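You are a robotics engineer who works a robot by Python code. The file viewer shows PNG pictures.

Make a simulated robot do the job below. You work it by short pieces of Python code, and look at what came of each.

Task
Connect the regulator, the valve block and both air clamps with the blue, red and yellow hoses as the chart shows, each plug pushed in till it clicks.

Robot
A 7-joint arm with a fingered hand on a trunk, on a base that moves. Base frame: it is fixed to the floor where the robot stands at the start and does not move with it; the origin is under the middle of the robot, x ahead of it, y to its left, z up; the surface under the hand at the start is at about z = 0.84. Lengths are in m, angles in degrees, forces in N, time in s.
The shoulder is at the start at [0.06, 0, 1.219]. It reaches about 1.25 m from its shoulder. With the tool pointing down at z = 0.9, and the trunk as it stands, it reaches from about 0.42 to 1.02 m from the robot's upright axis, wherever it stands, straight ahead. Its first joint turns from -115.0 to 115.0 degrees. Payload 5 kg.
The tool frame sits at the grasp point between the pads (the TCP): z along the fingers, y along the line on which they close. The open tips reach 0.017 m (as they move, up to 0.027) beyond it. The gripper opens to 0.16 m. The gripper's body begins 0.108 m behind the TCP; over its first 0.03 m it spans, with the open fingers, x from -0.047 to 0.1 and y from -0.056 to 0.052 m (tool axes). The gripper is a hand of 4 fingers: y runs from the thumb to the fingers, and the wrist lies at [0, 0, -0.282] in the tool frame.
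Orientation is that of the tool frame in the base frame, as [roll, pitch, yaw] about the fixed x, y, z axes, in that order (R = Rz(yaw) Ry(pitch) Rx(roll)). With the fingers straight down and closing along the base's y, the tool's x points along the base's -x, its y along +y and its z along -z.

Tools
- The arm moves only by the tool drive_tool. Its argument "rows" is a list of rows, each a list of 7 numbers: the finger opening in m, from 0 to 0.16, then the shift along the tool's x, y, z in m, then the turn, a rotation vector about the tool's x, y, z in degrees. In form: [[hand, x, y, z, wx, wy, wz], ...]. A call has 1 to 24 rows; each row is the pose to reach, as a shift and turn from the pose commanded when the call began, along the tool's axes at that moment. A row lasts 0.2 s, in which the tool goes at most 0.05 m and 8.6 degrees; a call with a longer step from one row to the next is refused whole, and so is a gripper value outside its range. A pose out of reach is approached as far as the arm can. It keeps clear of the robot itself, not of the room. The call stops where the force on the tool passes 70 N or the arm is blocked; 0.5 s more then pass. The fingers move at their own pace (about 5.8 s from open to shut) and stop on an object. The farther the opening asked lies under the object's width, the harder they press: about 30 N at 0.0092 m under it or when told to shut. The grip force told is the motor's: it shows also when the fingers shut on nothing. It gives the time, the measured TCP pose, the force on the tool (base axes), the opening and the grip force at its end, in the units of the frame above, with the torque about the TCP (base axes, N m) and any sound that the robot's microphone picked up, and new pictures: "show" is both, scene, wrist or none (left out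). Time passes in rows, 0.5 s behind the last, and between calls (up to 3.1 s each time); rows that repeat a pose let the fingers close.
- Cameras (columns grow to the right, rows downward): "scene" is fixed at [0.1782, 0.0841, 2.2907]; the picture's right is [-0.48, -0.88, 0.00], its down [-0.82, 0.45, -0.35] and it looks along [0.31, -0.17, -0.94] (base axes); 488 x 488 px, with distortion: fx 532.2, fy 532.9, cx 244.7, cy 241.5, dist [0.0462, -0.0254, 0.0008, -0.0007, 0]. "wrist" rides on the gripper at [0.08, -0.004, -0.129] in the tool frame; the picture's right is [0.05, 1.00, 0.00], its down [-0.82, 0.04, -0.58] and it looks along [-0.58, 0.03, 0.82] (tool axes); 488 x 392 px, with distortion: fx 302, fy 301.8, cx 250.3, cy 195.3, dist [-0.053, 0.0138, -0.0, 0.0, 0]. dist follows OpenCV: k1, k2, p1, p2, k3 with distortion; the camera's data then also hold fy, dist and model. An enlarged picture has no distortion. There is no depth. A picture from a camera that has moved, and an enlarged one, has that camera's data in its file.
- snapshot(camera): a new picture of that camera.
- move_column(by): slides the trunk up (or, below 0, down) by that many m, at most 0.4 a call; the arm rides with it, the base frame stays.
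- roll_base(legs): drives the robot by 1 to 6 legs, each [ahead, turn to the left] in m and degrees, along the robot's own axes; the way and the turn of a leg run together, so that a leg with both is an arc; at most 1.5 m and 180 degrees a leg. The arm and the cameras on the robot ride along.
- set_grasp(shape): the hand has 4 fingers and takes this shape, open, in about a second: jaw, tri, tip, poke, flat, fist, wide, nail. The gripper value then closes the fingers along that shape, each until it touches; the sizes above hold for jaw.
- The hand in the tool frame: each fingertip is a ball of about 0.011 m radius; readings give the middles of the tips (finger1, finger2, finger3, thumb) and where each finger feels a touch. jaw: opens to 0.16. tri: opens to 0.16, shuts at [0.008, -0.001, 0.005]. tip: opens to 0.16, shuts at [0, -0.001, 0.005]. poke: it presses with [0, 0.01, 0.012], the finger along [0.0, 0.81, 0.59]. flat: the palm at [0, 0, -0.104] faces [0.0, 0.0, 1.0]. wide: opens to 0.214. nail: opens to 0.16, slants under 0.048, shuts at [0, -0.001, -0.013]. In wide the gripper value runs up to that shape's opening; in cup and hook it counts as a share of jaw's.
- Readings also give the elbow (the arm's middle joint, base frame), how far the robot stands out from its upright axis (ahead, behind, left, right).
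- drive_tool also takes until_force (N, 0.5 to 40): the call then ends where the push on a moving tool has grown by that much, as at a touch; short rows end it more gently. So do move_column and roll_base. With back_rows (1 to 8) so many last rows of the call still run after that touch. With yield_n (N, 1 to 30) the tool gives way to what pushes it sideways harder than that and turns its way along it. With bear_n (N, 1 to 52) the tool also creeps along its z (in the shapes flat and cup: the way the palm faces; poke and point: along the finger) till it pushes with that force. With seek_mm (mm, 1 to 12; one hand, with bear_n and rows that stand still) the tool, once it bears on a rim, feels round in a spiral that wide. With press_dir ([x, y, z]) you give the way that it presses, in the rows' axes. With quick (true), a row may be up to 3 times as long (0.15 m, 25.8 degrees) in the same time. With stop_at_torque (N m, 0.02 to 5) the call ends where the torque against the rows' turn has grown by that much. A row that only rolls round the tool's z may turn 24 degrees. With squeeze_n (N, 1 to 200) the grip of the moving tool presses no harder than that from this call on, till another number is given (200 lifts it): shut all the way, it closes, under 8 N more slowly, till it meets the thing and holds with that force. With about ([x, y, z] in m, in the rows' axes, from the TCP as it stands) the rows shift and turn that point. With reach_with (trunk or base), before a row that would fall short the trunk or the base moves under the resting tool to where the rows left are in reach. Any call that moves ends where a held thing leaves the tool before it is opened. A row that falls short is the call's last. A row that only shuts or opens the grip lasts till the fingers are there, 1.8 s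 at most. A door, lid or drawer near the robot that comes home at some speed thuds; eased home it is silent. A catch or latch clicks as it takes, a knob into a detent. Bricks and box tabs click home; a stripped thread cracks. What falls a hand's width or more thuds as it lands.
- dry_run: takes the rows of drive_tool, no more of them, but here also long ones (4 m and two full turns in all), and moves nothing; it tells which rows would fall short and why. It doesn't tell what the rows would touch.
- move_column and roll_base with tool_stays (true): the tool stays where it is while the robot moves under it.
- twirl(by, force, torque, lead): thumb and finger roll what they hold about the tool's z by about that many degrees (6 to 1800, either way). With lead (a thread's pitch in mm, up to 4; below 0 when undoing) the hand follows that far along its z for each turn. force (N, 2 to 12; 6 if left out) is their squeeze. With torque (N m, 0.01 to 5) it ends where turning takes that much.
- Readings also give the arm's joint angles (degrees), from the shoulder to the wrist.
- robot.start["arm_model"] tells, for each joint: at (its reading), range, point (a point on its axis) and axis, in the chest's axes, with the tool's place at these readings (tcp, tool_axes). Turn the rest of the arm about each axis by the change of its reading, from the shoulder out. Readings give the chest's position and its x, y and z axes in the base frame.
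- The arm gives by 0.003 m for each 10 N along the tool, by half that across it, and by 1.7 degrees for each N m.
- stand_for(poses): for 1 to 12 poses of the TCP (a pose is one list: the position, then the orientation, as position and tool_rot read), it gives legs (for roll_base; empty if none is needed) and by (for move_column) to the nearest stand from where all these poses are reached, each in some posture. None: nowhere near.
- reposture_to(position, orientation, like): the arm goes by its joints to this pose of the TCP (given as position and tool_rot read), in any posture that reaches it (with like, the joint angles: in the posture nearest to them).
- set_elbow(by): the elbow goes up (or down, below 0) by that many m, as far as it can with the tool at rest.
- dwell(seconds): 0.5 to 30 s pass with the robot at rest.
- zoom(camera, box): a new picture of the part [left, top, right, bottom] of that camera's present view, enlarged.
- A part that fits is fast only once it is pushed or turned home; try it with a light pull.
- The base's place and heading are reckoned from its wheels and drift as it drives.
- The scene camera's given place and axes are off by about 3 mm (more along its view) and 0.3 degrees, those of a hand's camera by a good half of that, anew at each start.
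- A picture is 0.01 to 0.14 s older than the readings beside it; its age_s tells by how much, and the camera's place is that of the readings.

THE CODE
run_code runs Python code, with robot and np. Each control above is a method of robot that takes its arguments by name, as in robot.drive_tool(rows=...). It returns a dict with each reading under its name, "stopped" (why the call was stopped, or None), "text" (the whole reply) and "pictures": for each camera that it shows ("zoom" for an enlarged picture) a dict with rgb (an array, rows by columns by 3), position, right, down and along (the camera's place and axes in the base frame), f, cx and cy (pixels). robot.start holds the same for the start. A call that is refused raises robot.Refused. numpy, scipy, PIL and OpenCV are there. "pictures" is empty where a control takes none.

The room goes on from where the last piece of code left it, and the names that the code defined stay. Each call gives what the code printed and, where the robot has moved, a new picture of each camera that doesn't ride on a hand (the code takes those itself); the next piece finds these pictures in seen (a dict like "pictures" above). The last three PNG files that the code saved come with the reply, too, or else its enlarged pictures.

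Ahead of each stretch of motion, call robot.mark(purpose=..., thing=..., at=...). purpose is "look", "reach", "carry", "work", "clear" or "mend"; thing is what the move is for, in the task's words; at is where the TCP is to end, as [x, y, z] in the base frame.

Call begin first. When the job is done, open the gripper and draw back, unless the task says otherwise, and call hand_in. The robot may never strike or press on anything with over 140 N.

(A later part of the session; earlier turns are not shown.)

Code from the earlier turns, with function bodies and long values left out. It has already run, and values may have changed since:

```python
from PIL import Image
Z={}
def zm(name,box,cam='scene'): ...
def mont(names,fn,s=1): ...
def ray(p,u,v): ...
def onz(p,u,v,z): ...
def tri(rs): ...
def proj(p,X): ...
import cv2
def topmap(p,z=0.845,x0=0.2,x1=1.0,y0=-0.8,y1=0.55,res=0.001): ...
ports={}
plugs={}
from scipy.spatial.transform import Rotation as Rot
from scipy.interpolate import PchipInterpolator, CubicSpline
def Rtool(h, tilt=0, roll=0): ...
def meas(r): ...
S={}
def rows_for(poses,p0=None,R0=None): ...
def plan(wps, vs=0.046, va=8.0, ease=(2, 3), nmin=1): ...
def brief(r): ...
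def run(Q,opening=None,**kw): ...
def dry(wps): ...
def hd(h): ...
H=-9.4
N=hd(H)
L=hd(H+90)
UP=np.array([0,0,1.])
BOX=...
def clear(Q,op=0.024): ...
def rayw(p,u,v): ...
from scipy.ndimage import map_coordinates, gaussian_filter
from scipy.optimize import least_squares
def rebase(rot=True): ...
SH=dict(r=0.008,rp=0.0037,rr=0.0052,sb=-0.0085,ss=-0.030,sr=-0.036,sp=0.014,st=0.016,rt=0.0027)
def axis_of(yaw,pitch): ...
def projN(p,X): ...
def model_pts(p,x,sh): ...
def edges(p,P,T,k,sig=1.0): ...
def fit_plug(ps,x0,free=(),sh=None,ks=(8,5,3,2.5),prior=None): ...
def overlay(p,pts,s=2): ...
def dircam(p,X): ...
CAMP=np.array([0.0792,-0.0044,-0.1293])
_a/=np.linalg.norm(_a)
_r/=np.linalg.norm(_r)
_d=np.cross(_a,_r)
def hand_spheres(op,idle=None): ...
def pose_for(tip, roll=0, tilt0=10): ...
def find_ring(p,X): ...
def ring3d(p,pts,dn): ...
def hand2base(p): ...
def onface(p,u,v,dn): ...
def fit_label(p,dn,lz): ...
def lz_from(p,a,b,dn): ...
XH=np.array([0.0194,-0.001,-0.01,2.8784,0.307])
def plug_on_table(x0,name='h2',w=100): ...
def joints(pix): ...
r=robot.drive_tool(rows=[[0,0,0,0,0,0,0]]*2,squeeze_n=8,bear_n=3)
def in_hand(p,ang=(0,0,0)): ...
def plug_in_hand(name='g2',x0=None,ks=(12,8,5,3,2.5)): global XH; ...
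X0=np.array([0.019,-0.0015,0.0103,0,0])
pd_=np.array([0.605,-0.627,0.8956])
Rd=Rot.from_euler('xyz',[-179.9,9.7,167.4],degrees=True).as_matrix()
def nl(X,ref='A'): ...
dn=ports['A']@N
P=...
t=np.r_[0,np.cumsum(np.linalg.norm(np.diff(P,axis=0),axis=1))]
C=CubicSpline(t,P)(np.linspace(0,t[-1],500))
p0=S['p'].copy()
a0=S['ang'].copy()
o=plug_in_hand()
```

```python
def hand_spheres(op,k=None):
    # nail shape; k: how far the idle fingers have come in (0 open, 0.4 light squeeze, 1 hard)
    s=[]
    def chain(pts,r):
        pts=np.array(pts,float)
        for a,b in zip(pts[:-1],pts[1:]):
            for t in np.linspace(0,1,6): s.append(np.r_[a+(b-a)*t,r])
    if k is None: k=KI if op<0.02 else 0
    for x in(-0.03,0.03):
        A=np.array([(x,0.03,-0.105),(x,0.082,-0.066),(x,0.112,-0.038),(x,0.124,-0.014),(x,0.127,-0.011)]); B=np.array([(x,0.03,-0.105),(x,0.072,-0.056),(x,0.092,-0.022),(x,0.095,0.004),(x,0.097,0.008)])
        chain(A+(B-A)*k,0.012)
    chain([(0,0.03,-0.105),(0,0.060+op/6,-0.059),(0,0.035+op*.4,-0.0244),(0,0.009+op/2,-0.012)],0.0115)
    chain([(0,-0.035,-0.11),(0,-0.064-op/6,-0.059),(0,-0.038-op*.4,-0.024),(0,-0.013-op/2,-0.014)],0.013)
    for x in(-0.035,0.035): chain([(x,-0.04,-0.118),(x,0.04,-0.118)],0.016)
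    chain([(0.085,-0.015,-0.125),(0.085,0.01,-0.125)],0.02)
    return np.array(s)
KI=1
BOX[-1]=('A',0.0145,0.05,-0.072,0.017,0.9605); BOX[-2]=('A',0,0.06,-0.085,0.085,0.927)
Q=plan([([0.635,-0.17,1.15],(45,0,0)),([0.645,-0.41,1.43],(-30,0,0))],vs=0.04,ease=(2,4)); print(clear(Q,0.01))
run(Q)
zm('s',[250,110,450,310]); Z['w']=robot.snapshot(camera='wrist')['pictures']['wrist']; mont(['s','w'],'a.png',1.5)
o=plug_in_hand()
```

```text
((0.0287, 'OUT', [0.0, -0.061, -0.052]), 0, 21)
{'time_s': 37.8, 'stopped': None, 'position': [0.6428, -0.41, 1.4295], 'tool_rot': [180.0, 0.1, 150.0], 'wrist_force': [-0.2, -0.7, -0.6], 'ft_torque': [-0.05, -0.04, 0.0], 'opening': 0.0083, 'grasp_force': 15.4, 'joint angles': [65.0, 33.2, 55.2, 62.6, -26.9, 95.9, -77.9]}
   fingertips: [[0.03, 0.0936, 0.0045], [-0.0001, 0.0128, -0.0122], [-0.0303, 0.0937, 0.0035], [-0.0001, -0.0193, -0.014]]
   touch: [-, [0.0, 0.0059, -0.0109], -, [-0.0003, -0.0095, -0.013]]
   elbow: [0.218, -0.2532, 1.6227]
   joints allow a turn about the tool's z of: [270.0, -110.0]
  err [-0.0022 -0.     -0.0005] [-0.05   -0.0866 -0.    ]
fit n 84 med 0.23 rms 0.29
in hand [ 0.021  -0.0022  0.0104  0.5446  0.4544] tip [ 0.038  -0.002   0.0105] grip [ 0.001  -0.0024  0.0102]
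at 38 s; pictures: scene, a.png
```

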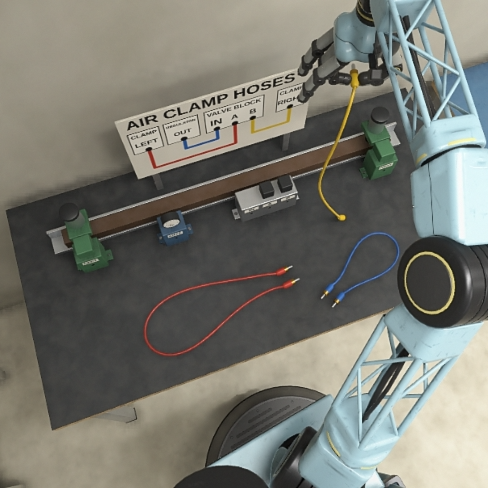

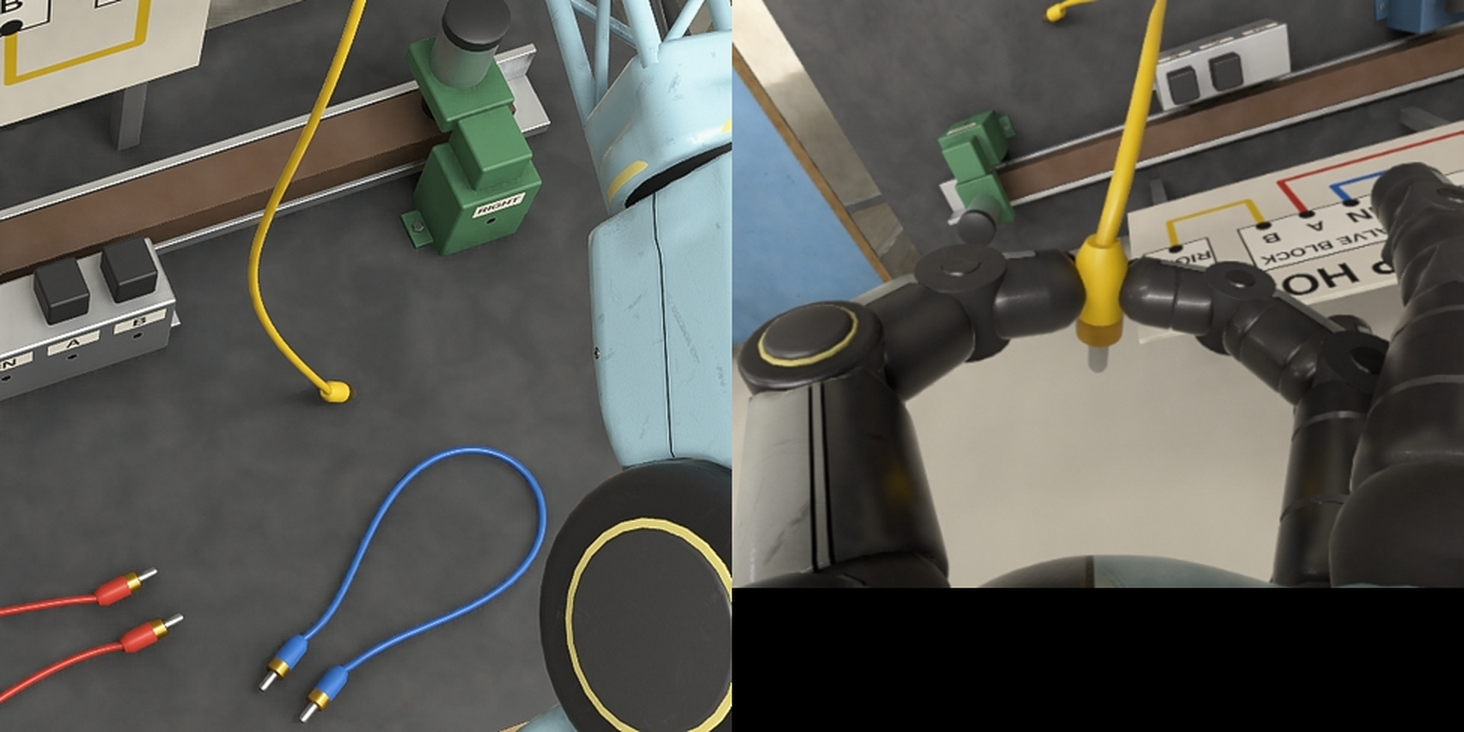

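```python
zm('s3',[320,195,364,239]); zm('w3',[190,0,300,70],'wrist'); zm('s4',[270,55,440,225]); mont(['s3','w3','s4'],'a.png')
print(tri([ray(Z['s'],337/1.5,391/1.5),rayw(Z['w'],(1056-732)/1.5,13/1.5)]))
for z in np.arange(0.9,1.45,0.1): print(z,[proj(Z['s4'],np.r_[(np.array([0.643,-0.41,0])-d*hd(-30))[:2],z])+[976,0] for d in(0.07,0.1,0.13)])
```

```text
(array([ 0.5736, -0.4508,  0.8711]), [0.0005667362215403369, 0.000566736221540073])
0.9 [array([1116.6838,  479.8709]), array([1117.4495,  508.3936]), array([1118.226 ,  537.3183])]
1.0 [array([1130.8815,  438.2415]), array([1131.8044,  468.3635]), array([1132.7413,  498.9388])]
1.1 [array([1147.101 ,  390.6835]), array([1148.22 ,  422.587]), array([1149.3571,  455.0053])]
1.2 [array([1165.8075,  335.8333]), array([1167.1743,  369.731 ]), array([1168.5649,  404.2182])]
1.2999999999999998 [array([1187.6205,  271.8747]), array([1189.3056,  308.0156]), array([1191.0226,  344.8382])]
1.4 [array([1213.3838,  196.3331]), array([1215.4858,  235.0095]), array([1217.6312,  274.483 ])]
at 38 s; pictures: a.png
```

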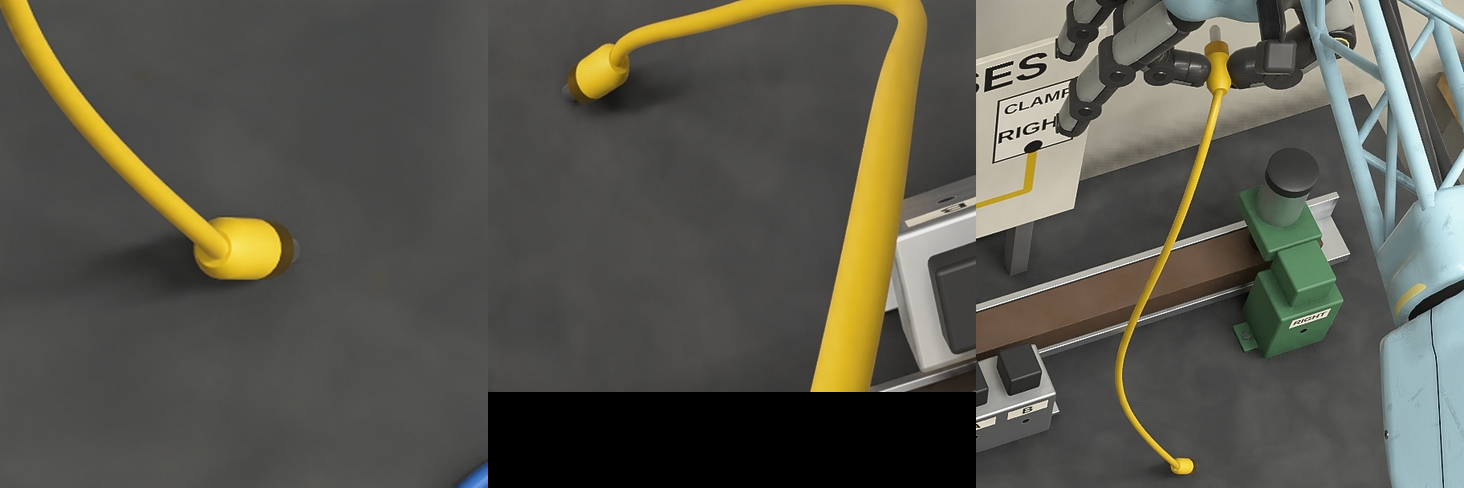

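```python
def pose_for(tip,roll=0,ax=None):
    R0=Rtool(0,0,0); a=R0.T@axis_of(*XH[3:]); t=R0.T@(XH[:3]+0.017*axis_of(*XH[3:])); ax=N if ax is None else ax
    o=least_squares(lambda v:Rtool(v[0],v[1],roll)@a-ax,[H,0]); ang=(o.x[0],o.x[1],roll)
    return np.array(tip)-Rtool(*ang)@t,ang
ports['RIGHT']=np.array([0.636,-0.6348,0.8857])
pp,aa=pose_for(ports['RIGHT']-0.011*N,3); print(pp,aa)
robot.mark(purpose='carry',thing='yellow hose plug to clamp RIGHT',at=pp.tolist())
Q=plan([([0.52,-0.41,1.39],(-35,0,0)),([0.455,-0.52,1.15],(-48,0,0)),([0.53,-0.61,0.915],(-18,0,3)),(pp,aa)],vs=0.04,ease=(2,4))
c=clear(Q,0.01); print(c, clear(np.array([np.r_[pp+0.03*N,aa]]),0.01))
def look_port(nm):
    Z['w']=robot.snapshot(camera='wrist')['pictures']['wrist']; o=plug_in_hand()
    u=proj(Z['w'],ports[nm]); p=zm('port',[int(u[0]-42),int(u[1]-40),int(u[0]+43),int(u[1]+28)],'wrist')
    pts=find_ring(p,ports[nm]); dn=ports[nm]@N; hc,rr,sd=ring3d(p,pts,dn); print('ring',hc,rr,sd)
    A,b=hand2base(p); tip=A@(XH[:3]+0.017*axis_of(*XH[3:]))+b; ax=A@axis_of(*XH[3:])
    u=proj(Z['w'],hc+0.0255*UP); f=zm('face',[int(u[0]-70),int(u[1]-56),int(u[0]+70),int(u[1]+56)],'wrist')
    out={}
    try:
        lz,w,h=fit_label(f,dn,[hc@L-0.0212,hc@L+0.0212,hc[2]+0.0175,hc[2]+0.0347]); print('label',w,h,(lz[0]+lz[1])/2-hc@L,lz[3]-hc[2])
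    except Exception as e: print(e); w=0.042
    for k,s in dict(prior=1,ring=0.00444/rr,label=0.04205/w).items():
        h=p['position']+(hc-p['position'])*s; d=h-tip; out[k]=d; print(k,'hole',h,'to go n,l,z',np.array([d@N,d@L,d[2]]))
    print('axis',np.degrees(np.arctan2(ax[1],ax[0])),np.degrees(np.arcsin(ax[2])),'cam-derived tcp - commanded',b-S['p'])
    Image.fromarray(np.hstack([o,cv2.resize(Z['w']['rgb'],None,fx=2,fy=2)])).save('a.png'); mont(['port','face'],'b.png')
    return out,ax
if c[0][0]>0.004:
    run(Q); out,ax=look_port('RIGHT')
```

```text
[ 0.588  -0.6239  0.8756] (np.float64(-9.945315506633554), np.float64(-0.4828989676591905), 3)
((0.02, 'RIGHT', [-0.03, 0.038, -0.095]), 21, 22) ((0.0062, 'RIGHT', [0.0, -0.018, -0.014]), 0, 1)
{'time_s': 43.0, 'stopped': None, 'position': [0.5884, -0.6255, 0.8742], 'tool_rot': [176.9, -0.4, 170.1], 'wrist_force': [-0.3, 0.8, -0.3], 'ft_torque': [0.01, 0.02, -0.02], 'opening': 0.0083, 'grasp_force': 16.0, 'joint angles': [73.1, 68.6, 43.3, 71.0, -45.1, 59.8, -105.4]}
   fingertips: [[0.03, 0.0936, 0.0045], [-0.0001, 0.0128, -0.0122], [-0.0303, 0.0937, 0.0035], [-0.0001, -0.0193, -0.014]]
   touch: [-, [-0.0001, 0.006, -0.0108], -, [0.0002, -0.0091, -0.0117]]
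   elbow: [0.2258, -0.4459, 1.3722]
   joints allow a turn about the tool's z of: [330.0, -70.0]
  err [ 0.0004 -0.0016 -0.0014] [ 0.0842 -0.0982  0.0193]
fit n 69 med 0.03 rms 0.41
in hand [ 0.021  -0.0022  0.0101  0.458  -0.247 ] tip [ 0.038  -0.0021  0.01  ] grip [ 0.001  -0.0024  0.0102]
ring [ 0.636  -0.6345  0.8841] 0.004489377968038605 6.611266485046335e-05
label 0.04243228659707976 0.017166478822701614 -3.852042357244123e-05 0.034828319597982826
prior hole [ 0.636  -0.6345  0.8841] to go n,l,z [ 0.0116  0.0008 -0.0003]
ring hole [ 0.6346 -0.6344  0.8854] to go n,l,z [0.0102 0.0007 0.0011]
label hole [ 0.6349 -0.6344  0.8852] to go n,l,z [0.0104 0.0007 0.0008]
axis -9.467269041083899 -0.5695048803024959 cam-derived tcp - commanded [-0.0006 -0.0003 -0.001 ]
at 43 s; pictures: scene, a.png, b.png
```

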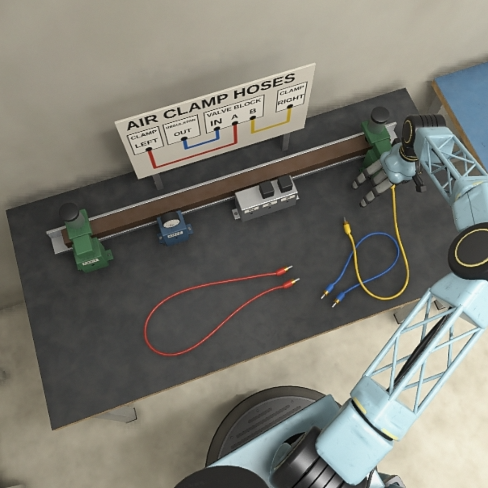

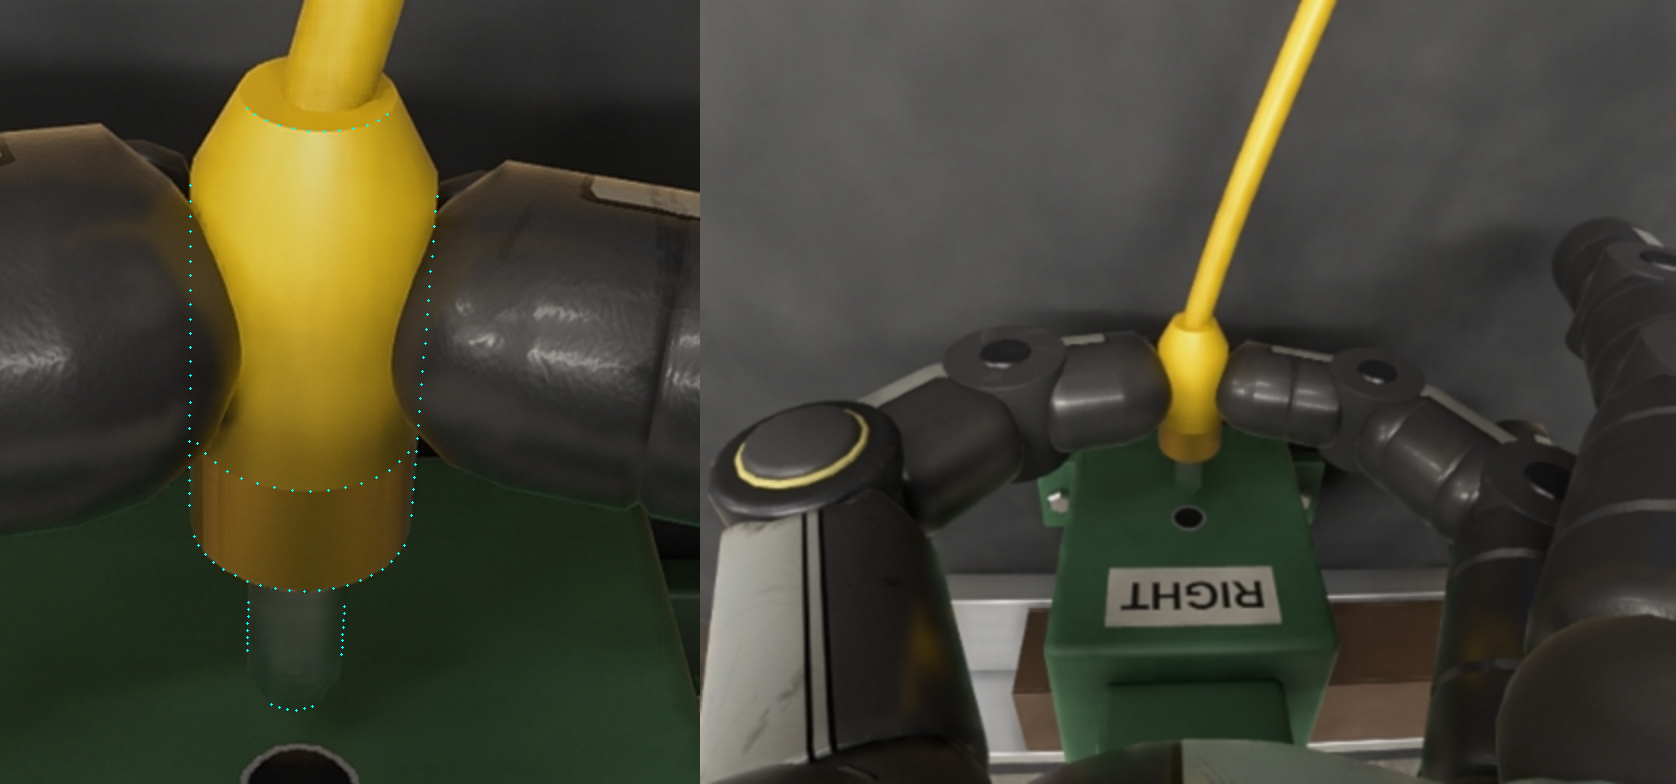

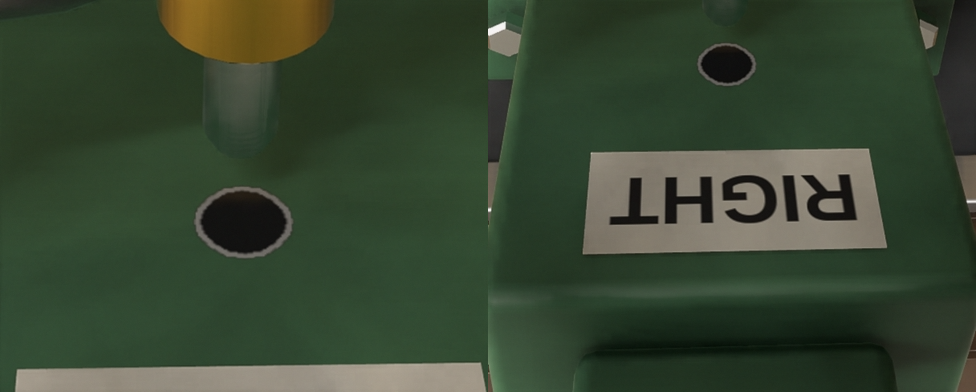

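```python
robot.mark(purpose='work',thing='yellow hose plug into clamp RIGHT',at=(S['p']+N*0.0275).tolist())
def advance(ns,corr=np.zeros(3),dang=np.zeros(3),nc=2,**kw):
    p0=S['p'].copy(); a0=S['ang'].copy(); pm0=meas(S['r'])[0]
    Q=np.array([np.r_[p0+N*n+corr*min(1,(i+1)/nc),a0+np.array(dang)*min(1,(i+1)/nc)] for i,n in enumerate(ns)])
    r=run(Q,**kw); d=meas(r)[0]-pm0; F=np.array(r.get('mean force',r['wrist_force'])); print('went n,l,z',np.array([d@N,d@L,d[2]]),'force n,l,z',np.array([F@N,F@L,F[2]]).round(1),'tcp to face',(ports[S['port']]-meas(r)[0])@N)
    return r
S['port']='RIGHT'
advance([0.0025,0.0055,0.008,0.0092],0.0007*L+0.0008*UP,until_force=3)
out,ax=look_port('RIGHT')
```

```text
{'time_s': 44.2, 'stopped': None, 'position': [0.5985, -0.6242, 0.8761], 'tool_rot': [176.9, -0.2, 170.0], 'wrist_force': [-0.1, 0.3, -0.5], 'ft_torque': [-0.03, 0.0, 0.01], 'opening': 0.0083, 'grasp_force': 15.6, 'joint angles': [72.3, 69.0, 43.3, 69.7, -44.9, 60.2, -105.5]}
   fingertips: [[0.03, 0.0936, 0.0045], [-0.0001, 0.0128, -0.0122], [-0.0303, 0.0937, 0.0035], [-0.0001, -0.0193, -0.014]]
   touch: [-, [0.0007, 0.0063, -0.0114], -, [0.0004, -0.0089, -0.0113]]
   elbow: [0.2332, -0.4447, 1.3662]
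   joints allow a turn about the tool's z of: [330.0, -70.0]
  err [ 0.0013  0.0005 -0.0003] [ 0.0496 -0.2953 -0.0806]
went n,l,z [0.0098 0.0029 0.0019] force n,l,z [-0.1  0.3 -0.5] tcp to face 0.03872771126002253
fit n 85 med 0.19 rms 0.51
in hand [ 0.0208 -0.0022  0.0104  0.4642 -0.5256] tip [ 0.0378 -0.0021  0.0102] grip [ 0.0008 -0.0024  0.0106]
ring [ 0.6363 -0.6333  0.8838] 0.004482309530290817 0.0007074807979908775
label 0.04260119633901249 0.017290793711852825 9.972500350952096e-06 0.034947410481600105
prior hole [ 0.6363 -0.6333  0.8838] to go n,l,z [ 0.0035 -0.0004 -0.0009]
ring hole [ 0.6351 -0.6331  0.8849] to go n,l,z [ 0.0024 -0.0005  0.0003]
label hole [ 0.6347 -0.6331  0.8853] to go n,l,z [ 0.002  -0.0005  0.0007]
axis -9.330248648706469 -0.8827744022234683 cam-derived tcp - commanded [-0.0012  0.0015 -0.0016]
at 44 s; pictures: scene, a.png, b.png
```

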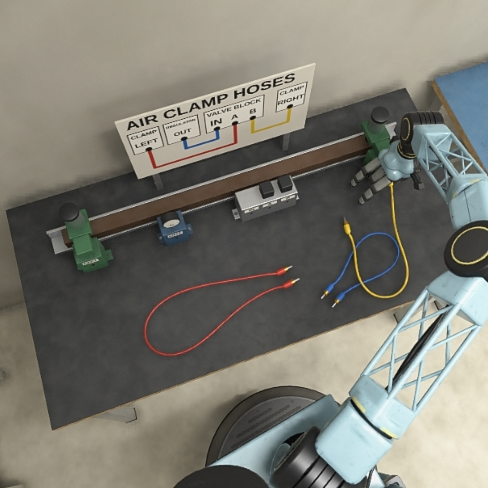

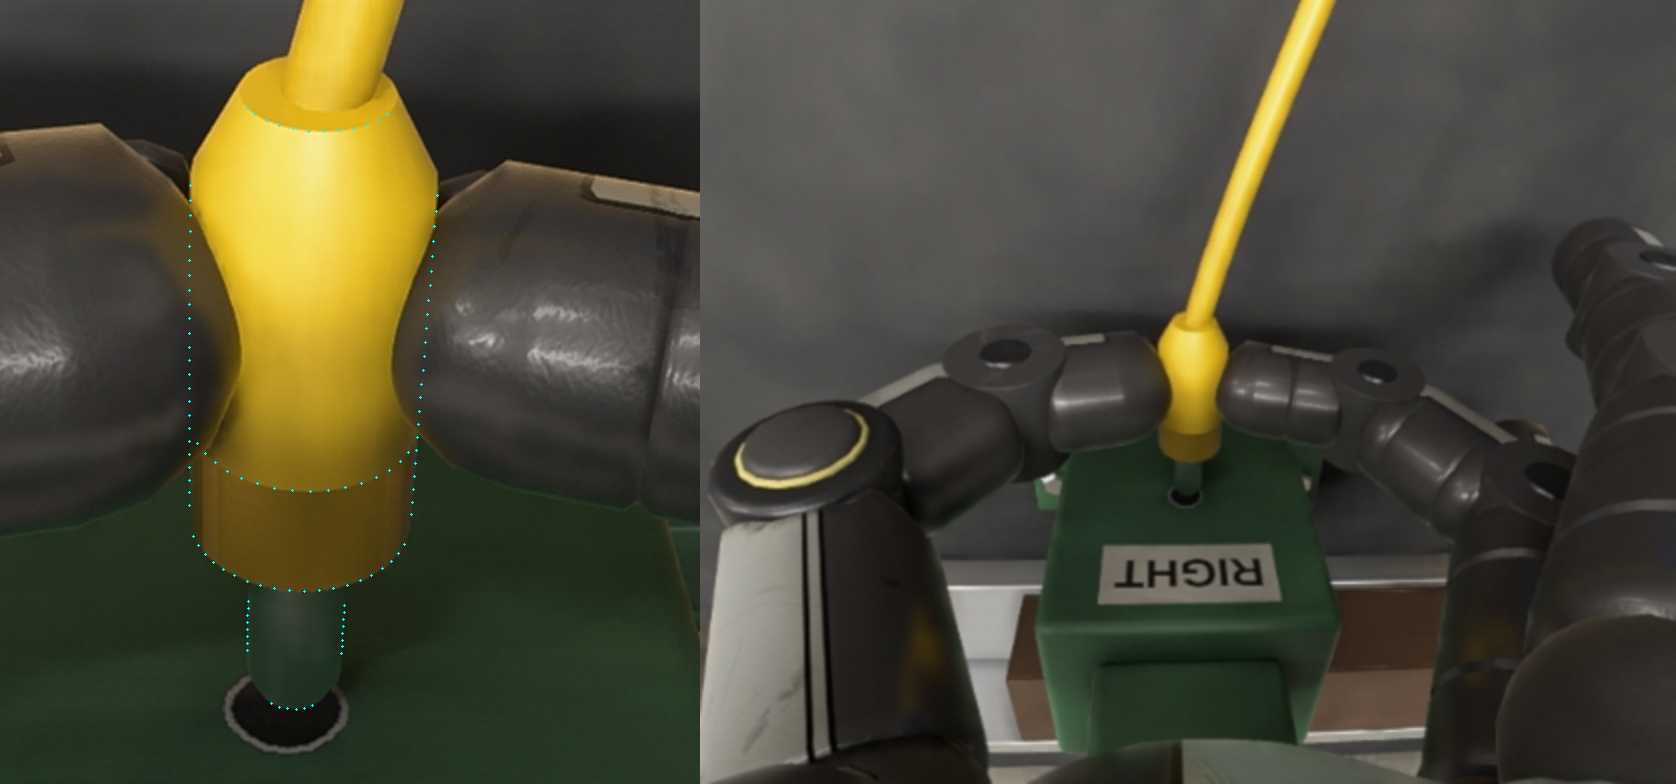

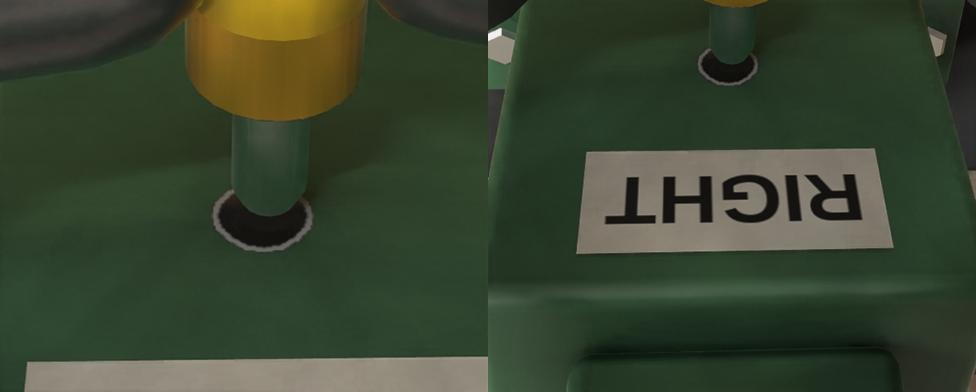

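```python
def look_in():
    global XH
    p=in_hand(zm('g2',[182,158,318,268],'wrist')); x,_=fit_plug([p],XH,ks=(8,5,3,2.5)); print('in hand',x)
    Z['w']=robot.snapshot(camera='wrist')['pictures']['wrist']
    Image.fromarray(np.hstack([overlay(p,model_pts(p,XH,SH)[0])[:,150:850],cv2.resize(Z['w']['rgb'],None,fx=2,fy=2)])).save('a.png')
    return x
advance(0.001*np.arange(1,12),-0.0005*L+0.0004*UP,until_force=3)
look_in();
```

```text
STOPPED
{'time_s': 46.4, 'stopped': "stopped in row 9: the force on the tool changed by as much as was asked; the commanded pose now lies on the row's line, as far along as the tool got", 'position': [0.6045, -0.6264, 0.876], 'tool_rot': [176.9, -0.2, 170.1], 'wrist_force': [-0.1, 0.1, 0.2], 'ft_torque': [0.0, 0.0, -0.03], 'opening': 0.0083, 'grasp_force': 15.8, 'joint angles': [71.6, 69.4, 43.3, 68.4, -44.7, 60.7, -105.7]}
   fingertips: [[0.03, 0.0936, 0.0045], [-0.0001, 0.0128, -0.0122], [-0.0303, 0.0937, 0.0035], [-0.0001, -0.0193, -0.014]]
   touch: [-, [0.0004, 0.0063, -0.0101], -, [-0.0003, -0.0087, -0.012]]
   elbow: [0.2376, -0.4432, 1.3663]
   joints allow a turn about the tool's z of: [330.0, -70.0]
   stopped in row 9: the force on the tool changed by as much as was asked; the commanded pose now lies on the row's line, as far along as the tool got
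  err [0. 0. 0.] [ 0.0498 -0.2952  0.0194]
went n,l,z [ 0.0063 -0.0012 -0.0001] force n,l,z [-0.1  0.1  0.2] tcp to face 0.03244896117344915
fit n 75 med 0.25 rms 0.63
in hand [ 0.021  -0.0023  0.0102  0.2737 -0.1796]
at 46 s; pictures: scene, a.png
```

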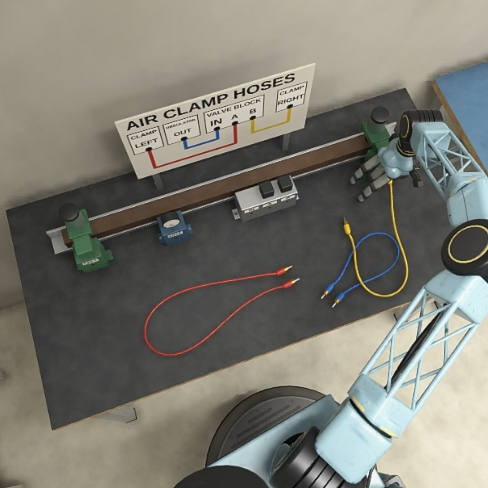

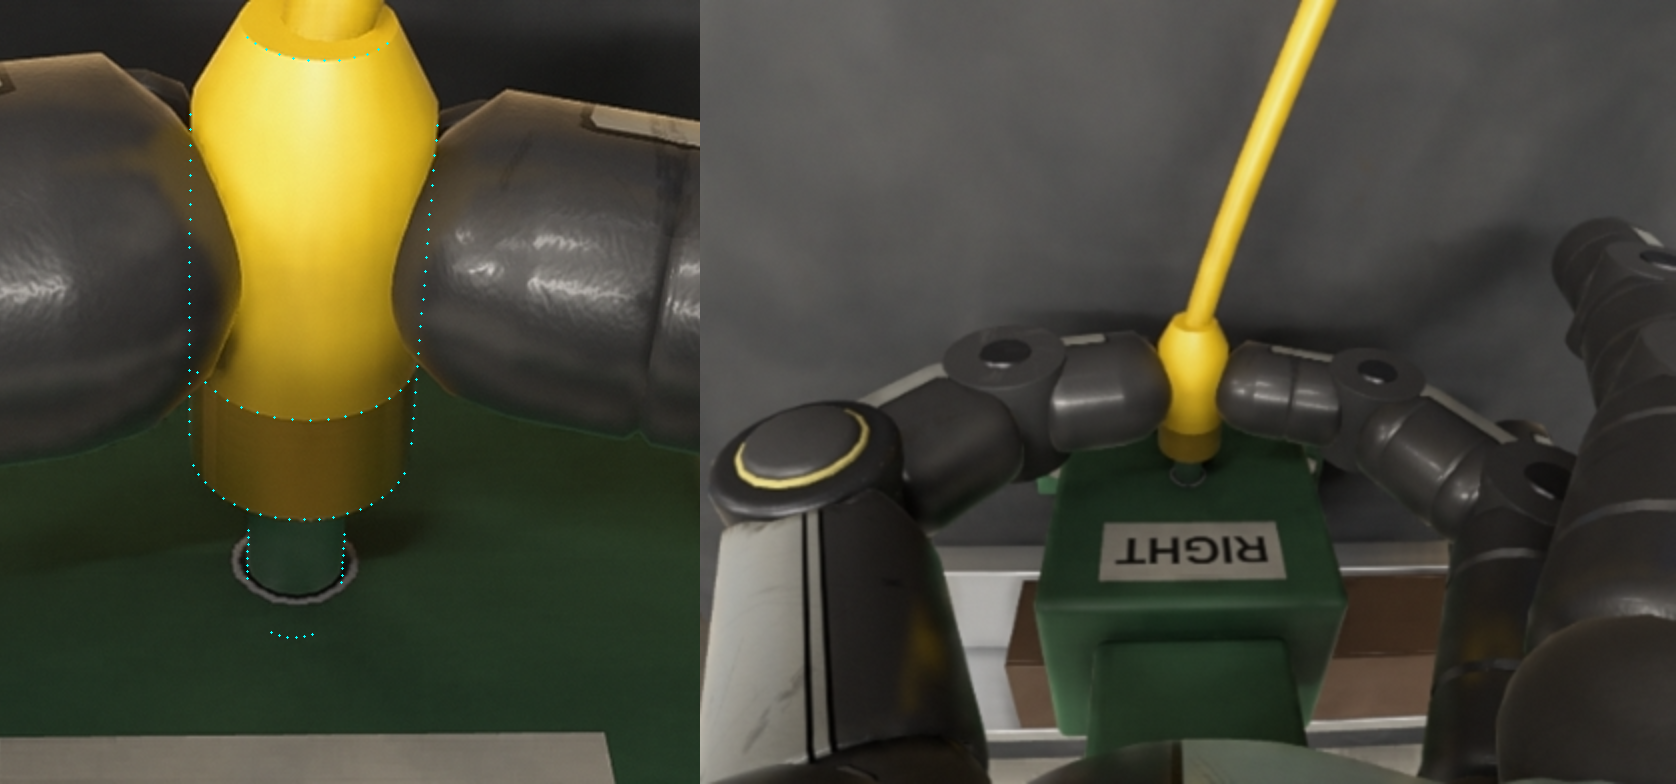

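```python
advance(0.001*np.arange(1,16),until_force=13)
look_in();
```

```text
STOPPED
{'time_s': 49.8, 'stopped': "stopped in row 14: the force on the tool changed by as much as was asked; the commanded pose now lies on the row's line, as far along as the tool got", 'position': [0.6113, -0.6274, 0.8753], 'tool_rot': [176.9, -0.1, 170.0], 'wrist_force': [-3.9, 0.5, 0.7], 'ft_torque': [-0.01, -0.08, -0.02], 'opening': 0.0083, 'grasp_force': 16.1, 'joint angles': [70.8, 70.0, 43.1, 67.0, -44.4, 61.2, -106.0]}
   fingertips: [[0.03, 0.0936, 0.0045], [-0.0001, 0.0128, -0.0122], [-0.0303, 0.0937, 0.0035], [-0.0001, -0.0193, -0.014]]
   touch: [-, [0.0003, 0.0064, -0.011], -, [0.0003, -0.0092, -0.0121]]
   elbow: [0.247, -0.4452, 1.3614]
   joints allow a turn about the tool's z of: [330.0, -70.0]
   stopped in row 14: the force on the tool changed by as much as was asked; the commanded pose now lies on the row's line, as far along as the tool got
  err [0. 0. 0.] [ 0.0323 -0.3938 -0.0805]
went n,l,z [ 0.0069  0.0001 -0.0007] force n,l,z [-3.9 -0.1  0.7] tcp to face 0.025576944512280216
fit n 63 med 0.21 rms 0.85
in hand [ 0.021  -0.002   0.0103  0.6671  1.145 ]
at 50 s; pictures: scene, a.png
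```

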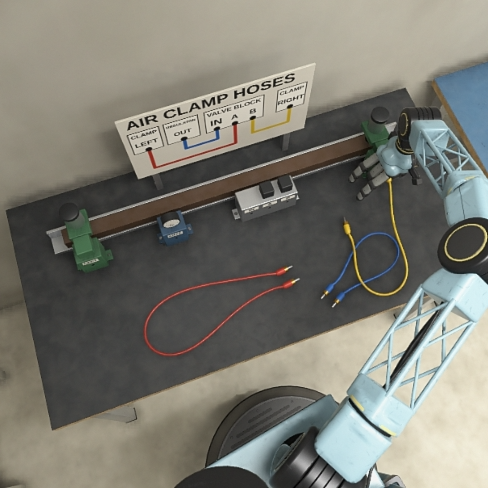

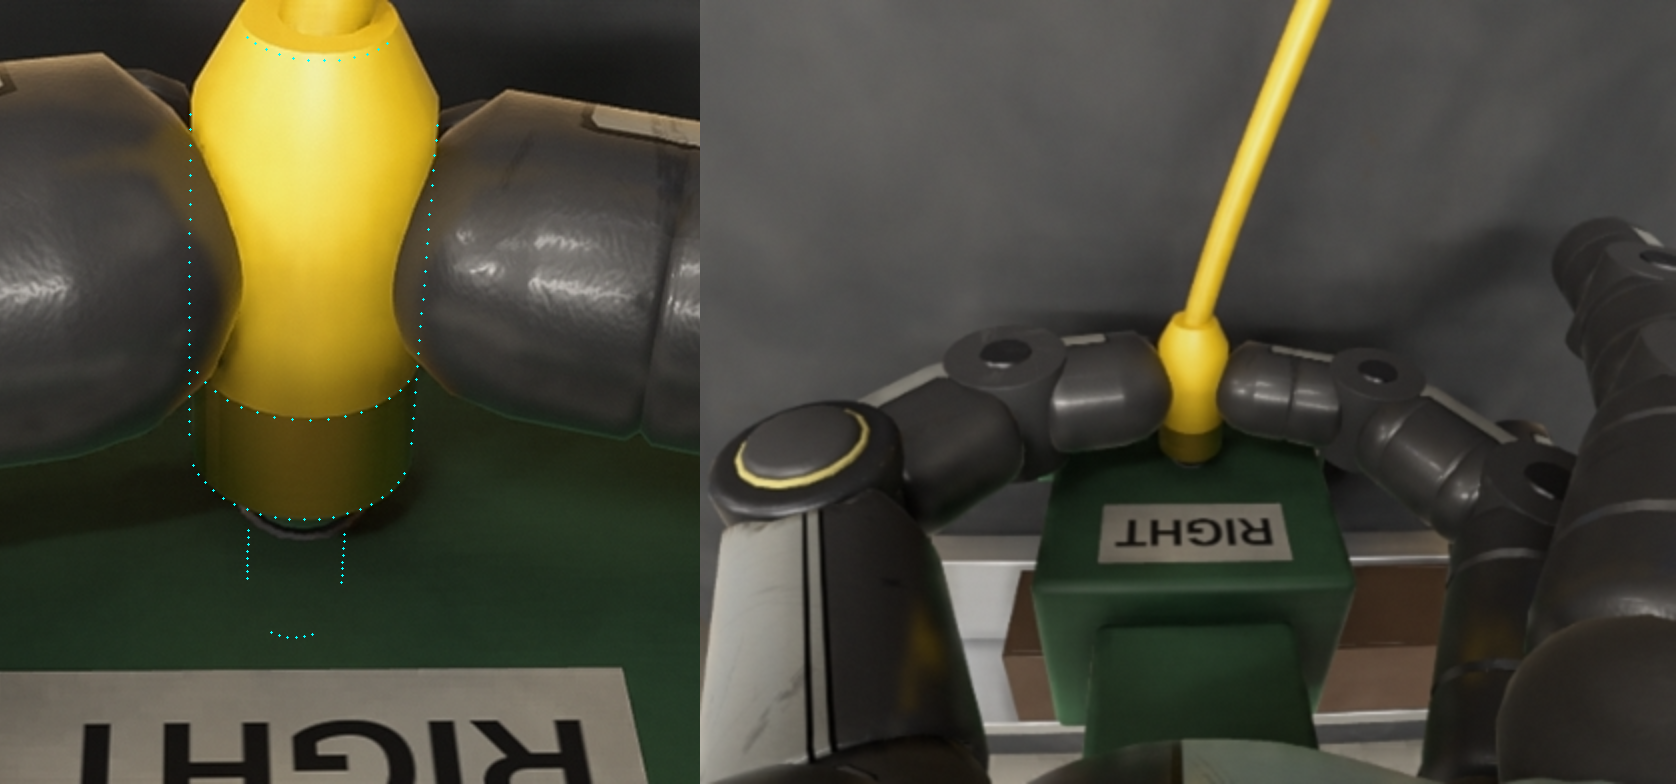

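```python
advance(np.r_[0,0,0.001*np.arange(1,15)],until_force=19,squeeze_n=24)
look_in();
```

```text
STOPPED
{'time_s': 53.7, 'stopped': "stopped in row 16: the force on the tool changed by as much as was asked; the commanded pose now lies on the row's line, as far along as the tool got", 'position': [0.6166, -0.6294, 0.8754], 'tool_rot': [176.9, -0.2, 170.1], 'wrist_force': [-4.0, -0.9, 2.5], 'ft_torque': [-0.01, -0.05, -0.01], 'opening': 0.0077, 'grasp_force': 23.9, 'joint angles': [70.2, 70.2, 42.9, 66.0, -44.0, 61.6, -106.3]}
   fingertips: [[0.03, 0.0936, 0.0045], [-0.0001, 0.0128, -0.0122], [-0.0296, 0.0955, 0.0044], [0.0, -0.0179, -0.0146]]
   touch: [-, [-0.0001, 0.0055, -0.0102], -, [0.0006, -0.0079, -0.0117]]
   elbow: [0.2518, -0.4415, 1.359]
   joints allow a turn about the tool's z of: [320.0, -70.0]
   heard: snap
   stopped in row 16: the force on the tool changed by as much as was asked; the commanded pose now lies on the row's line, as far along as the tool got
  err [0. 0. 0.] [ 0.0498 -0.2952  0.0194]
went n,l,z [ 0.0056 -0.0011  0.0001] force n,l,z [-3.8 -1.5  2.5] tcp to face 0.02002146013127995
fit n 61 med 0.22 rms 0.55
in hand [ 0.0191 -0.002   0.0103  0.0676  0.3823]
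at 54 s; pictures: scene, a.png
```

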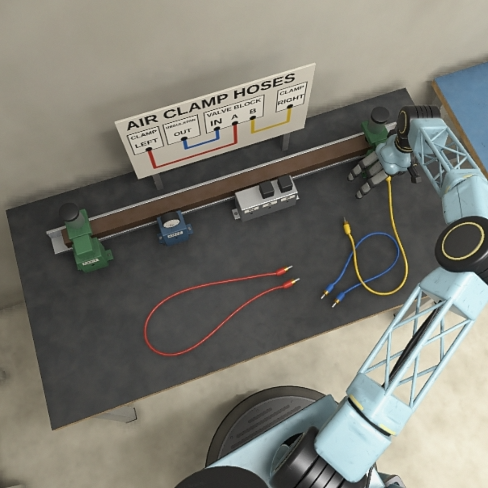

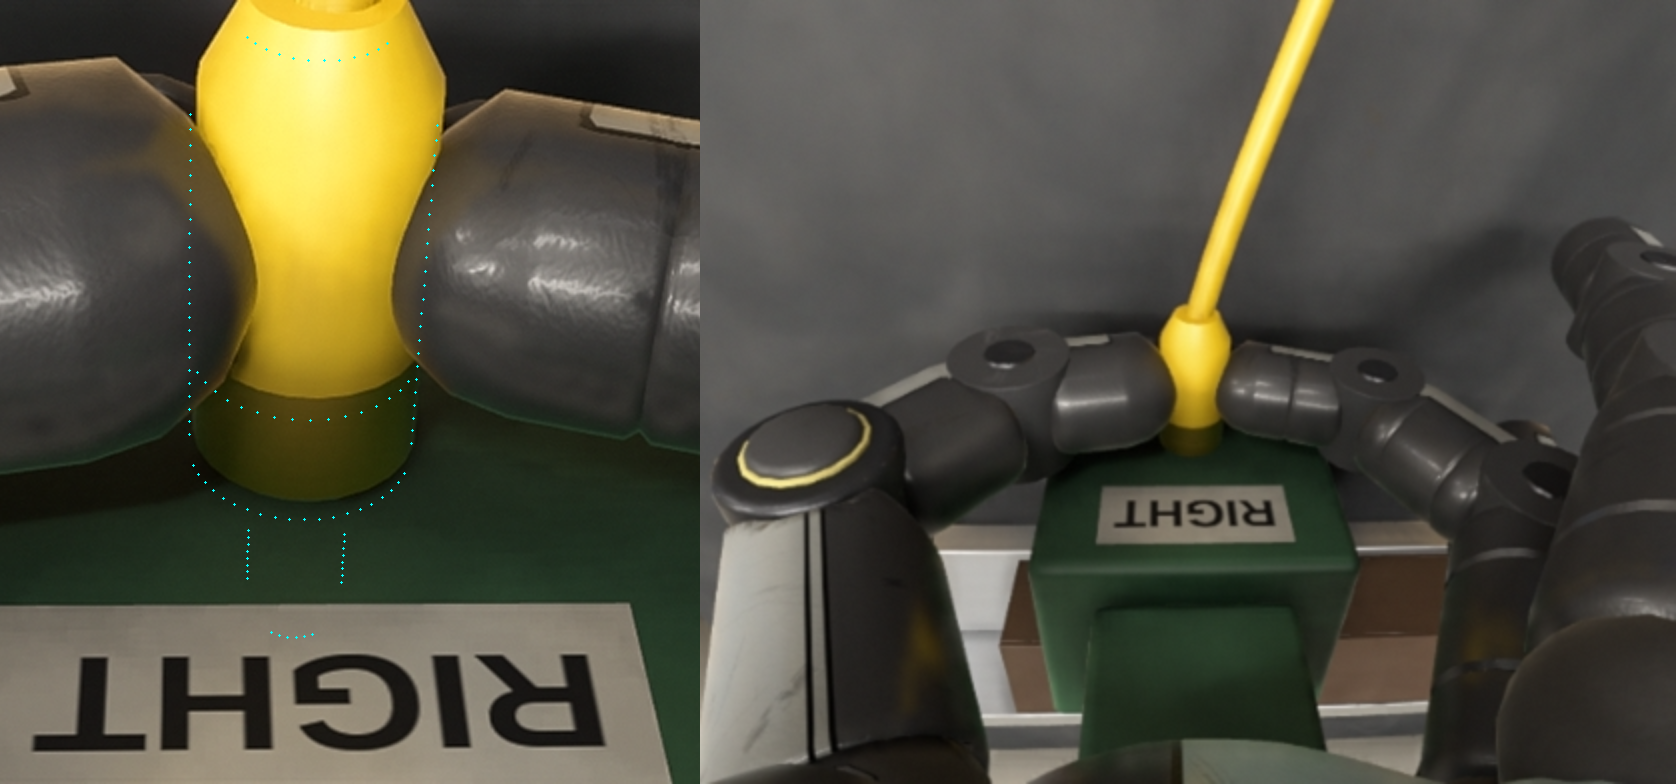

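```python
def gap(nm):
    # distance from the collar to the face, by the label in the wrist picture
    x=look_in(); w=Z['w']; A,b=hand2base(w); c=A@x[:3]+b; dn=ports[nm]@N; hc=c+N*(dn-c@N)
    u=proj(w,hc+0.0255*UP); f=zm('face',[int(u[0]-75),int(u[1]-60),int(u[0]+75),int(u[1]+60)],'wrist')
    lz=[hc@L-0.0212,hc@L+0.0212,hc[2]+0.0175,hc[2]+0.0347]
    # coarse start from the bright patch
    from scipy import ndimage as ndi
    g=gaussian_filter(f['rgb'][...,0].astype(float),1.5); cu=proj(f,hc+0.026*UP); 
    ins=projN(f,np.array([hc+L*l+UP*z for l in np.linspace(-.018,.018,9) for z in np.linspace(.021,.031,5)])); vals=map_coordinates(g,[ins[:,1],ins[:,0]],order=1)
    outs=projN(f,np.array([hc+L*l+UP*0.013 for l in np.linspace(-.018,.018,9)])); vo=np.median(map_coordinates(g,[outs[:,1],outs[:,0]],order=1))
    lab,_=ndi.label(g>(np.percentile(vals,80)+vo)/2); i=np.argsort(vals)[-8]; m=ndi.binary_fill_holes(lab==lab[int(ins[i,1]),int(ins[i,0])])
    yy,xx=np.nonzero(m&~ndi.binary_erosion(m)); X=np.array([onface(f,a,b_,dn) for a,b_ in zip(xx,yy)])
    lz=[*np.percentile(X@L,[5,95]),*np.percentile(X[:,2],[10,90])]
    lz,wd,ht=fit_label(f,dn,lz); h=N*dn+L*(lz[0]+lz[1])/2+UP*(lz[3]-0.0345*wd/0.04205); h=w['position']+(h-w['position'])*0.04205/wd
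    d=h-c; print('label',wd,ht,'collar to hole n,l,z',np.array([d@N,d@L,d[2]]))
gap('RIGHT')
advance([-0.0015,-0.003,-0.0045,-0.0055,-0.0055,-0.0055])
gap('RIGHT')
```

```text
fit n 62 med 0.23 rms 0.55
in hand [ 0.0192 -0.002   0.0102  0.0785  0.5161]
label 0.042599701957147684 0.01729254625275145 collar to hole n,l,z [ 0.001  -0.     -0.0003]
{'time_s': 55.0, 'stopped': None, 'position': [0.6155, -0.6291, 0.8756], 'tool_rot': [176.9, -0.2, 170.1], 'wrist_force': [9.5, -3.7, -0.5], 'ft_torque': [0.05, 0.08, 0.0], 'opening': 0.0073, 'grasp_force': 24.2, 'joint angles': [70.3, 70.0, 42.8, 66.4, -43.9, 61.4, -106.2]}
   mean force: [9.05, -3.64, -0.58]
   fingertips: [[0.03, 0.0936, 0.0045], [-0.0001, 0.0128, -0.0122], [-0.0296, 0.0955, 0.0044], [0.0, -0.0179, -0.0146]]
   touch: [-, [-0.0004, 0.0061, -0.0113], -, [-0.0004, -0.0095, -0.013]]
   elbow: [0.2486, -0.439, 1.3598]
   joints allow a turn about the tool's z of: [330.0, -70.0]
  err [ 0.0043 -0.0006  0.0002] [ 0.0498 -0.2952  0.0194]
went n,l,z [-0.0011  0.0001  0.0002] force n,l,z [ 9.5 -2.1 -0.6] tcp to face 0.021155687297720088
fit n 64 med 0.2 rms 0.45
in hand [ 0.0199 -0.0023  0.0101 -0.9426  0.8916]
label 0.042736301011545685 0.017364175316035513 collar to hole n,l,z [ 0.0012 -0.0002 -0.0003]
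at 55 s; pictures: scene, a.png
```

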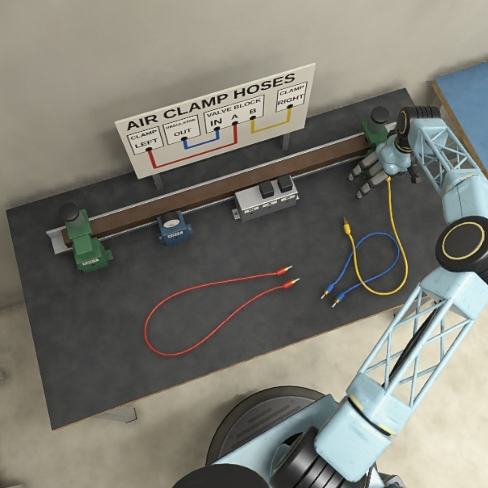

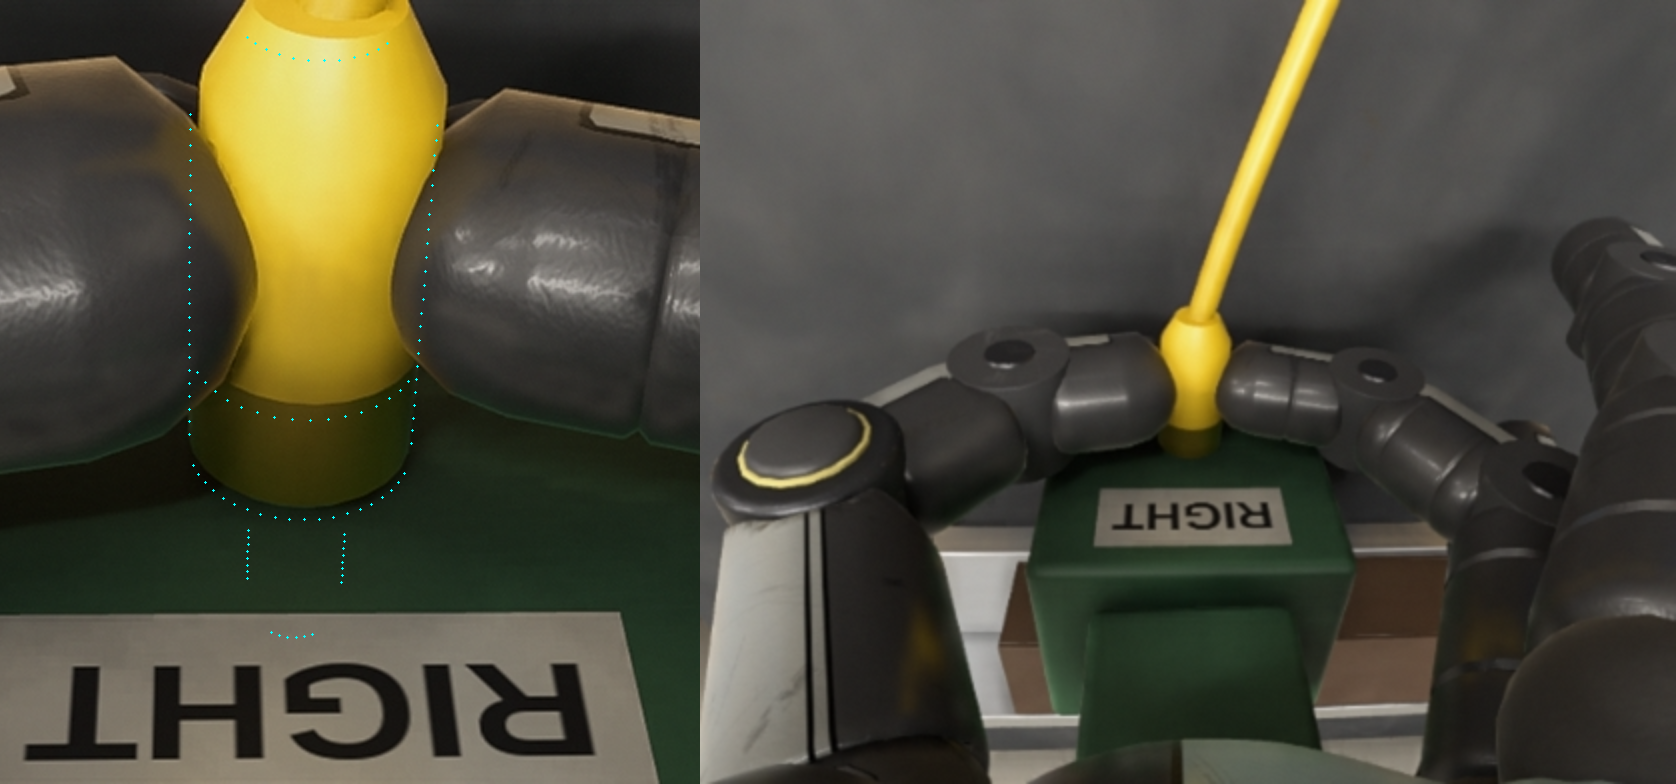

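```python
def release(op=0.026):
    r=robot.drive_tool(rows=[[op,0,0,0,0,0,0]]); S['r']=r; S['open']=op; brief(r)
def scene_plug(zn,c0,h0):
    x,_=fit_plug([Z[zn]],np.r_[c0[0],c0[1],0.8487,h0,0],prior=lambda x:[x[4]*20,(x[2]-0.8487)*1e5]); return x
XR={}
for nm,zn in(('Rfar','r'),('Rnear','r'),('Bfar','b'),('Bnear','b')):
    a,b=plugs[nm]; h=np.degrees(np.arctan2(*(a-b)[1::-1])); XR[nm]=scene_plug(zn,a-0.017*hd(h),h); print(nm,XR[nm])
x=XR['Rfar']; h=x[3]; g=x[:3]-0.023*hd(h); t=g+hd(h+90)*(0.0258-0.0175)
Q=plan([(S['p']-0.012*N+UP*0.04,(-12,0,2)),([0.535,-0.40,0.94],(-58,0,0)),([t[0],t[1],0.872],(h,0,0))])
c=clear(Q,0.026); print(c)
if c[0][0]>0.004:
    robot.mark(purpose='clear',thing='yellow hose plug in clamp RIGHT',at=Q[2,:3].tolist())
    release()
    robot.mark(purpose='reach',thing='red hose, first plug',at=[t[0]+0.018,t[1],0.838])
    run(Q)
    xn,o2=plug_on_table(XR['Rnear']); xf,o1=plug_on_table(XR['Rfar'])
    Image.fromarray(np.hstack([o1,o2])).save('a.png'); mont(['w'],'b.png',2)
```

```text
fit n 105 med 0.24 rms 0.43
Rfar [  0.5197  -0.2386   0.8487 -92.0152   0.0002]
fit n 103 med 0.24 rms 0.35
Rnear [  0.4781  -0.2374   0.8487 -91.9246  -0.0005]
fit n 105 med 0.23 rms 0.32
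Bfar [  0.4054  -0.2937   0.8487 111.5432  -0.0019]
fit n 109 med 0.03 rms 0.3
Bnear [  0.3702  -0.3075   0.8487 111.435   -0.0027]
((0.0155, 'RIGHT', [0.0, -0.026, -0.014]), 0, 14)
{'time_s': 57.5, 'stopped': None, 'position': [0.6176, -0.6296, 0.8775], 'tool_rot': [176.9, -0.2, 170.1], 'wrist_force': [0.2, 0.4, 0.5], 'ft_torque': [-0.01, 0.01, -0.01], 'opening': 0.0272, 'grasp_force': 0.0, 'joint angles': [70.1, 70.1, 42.8, 66.1, -43.9, 61.6, -106.3]}
   mean force: [-0.04, -0.12, -0.11]
   fingertips: [[0.0295, 0.1235, -0.0142], [0.0003, 0.0246, -0.0116], [-0.0293, 0.124, -0.0143], [-0.0002, -0.0269, -0.0136]]
   elbow: [0.2517, -0.4406, 1.3591]
   joints allow a turn about the tool's z of: [330.0, -70.0]
{'time_s': 60.9, 'stopped': None, 'position': [0.5278, -0.2146, 0.8727], 'tool_rot': [-180.0, 0.3, 87.9], 'wrist_force': [0.4, -0.5, 0.5], 'ft_torque': [0.01, -0.02, 0.0], 'opening': 0.0271, 'grasp_force': 0.0, 'joint angles': [37.0, 39.5, 14.6, 125.4, -31.5, 18.4, 6.6]}
   fingertips: [[0.0303, 0.1232, -0.0151], [0.0003, 0.0246, -0.0116], [-0.03, 0.125, -0.0146], [-0.0002, -0.0269, -0.0136]]
   elbow: [0.3479, -0.202, 1.5773]
   joints allow a turn about the tool's z of: [260.0, -210.0]
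  err [-0.001   0.0013  0.0007] [-0.2998  0.0108 -0.0848]
fit n 50 med 2.21 rms 4.17
fit n 35 med 0.69 rms 1.05
plug [  0.4771  -0.2368   0.8513 -94.567    0.0001]
fit n 120 med 0.76 rms 2.62
fit n 116 med 0.23 rms 0.47
plug [  0.5195  -0.2388   0.8506 -92.4325  -0.002 ]
at 61 s; pictures: scene, a.png, b.png
```

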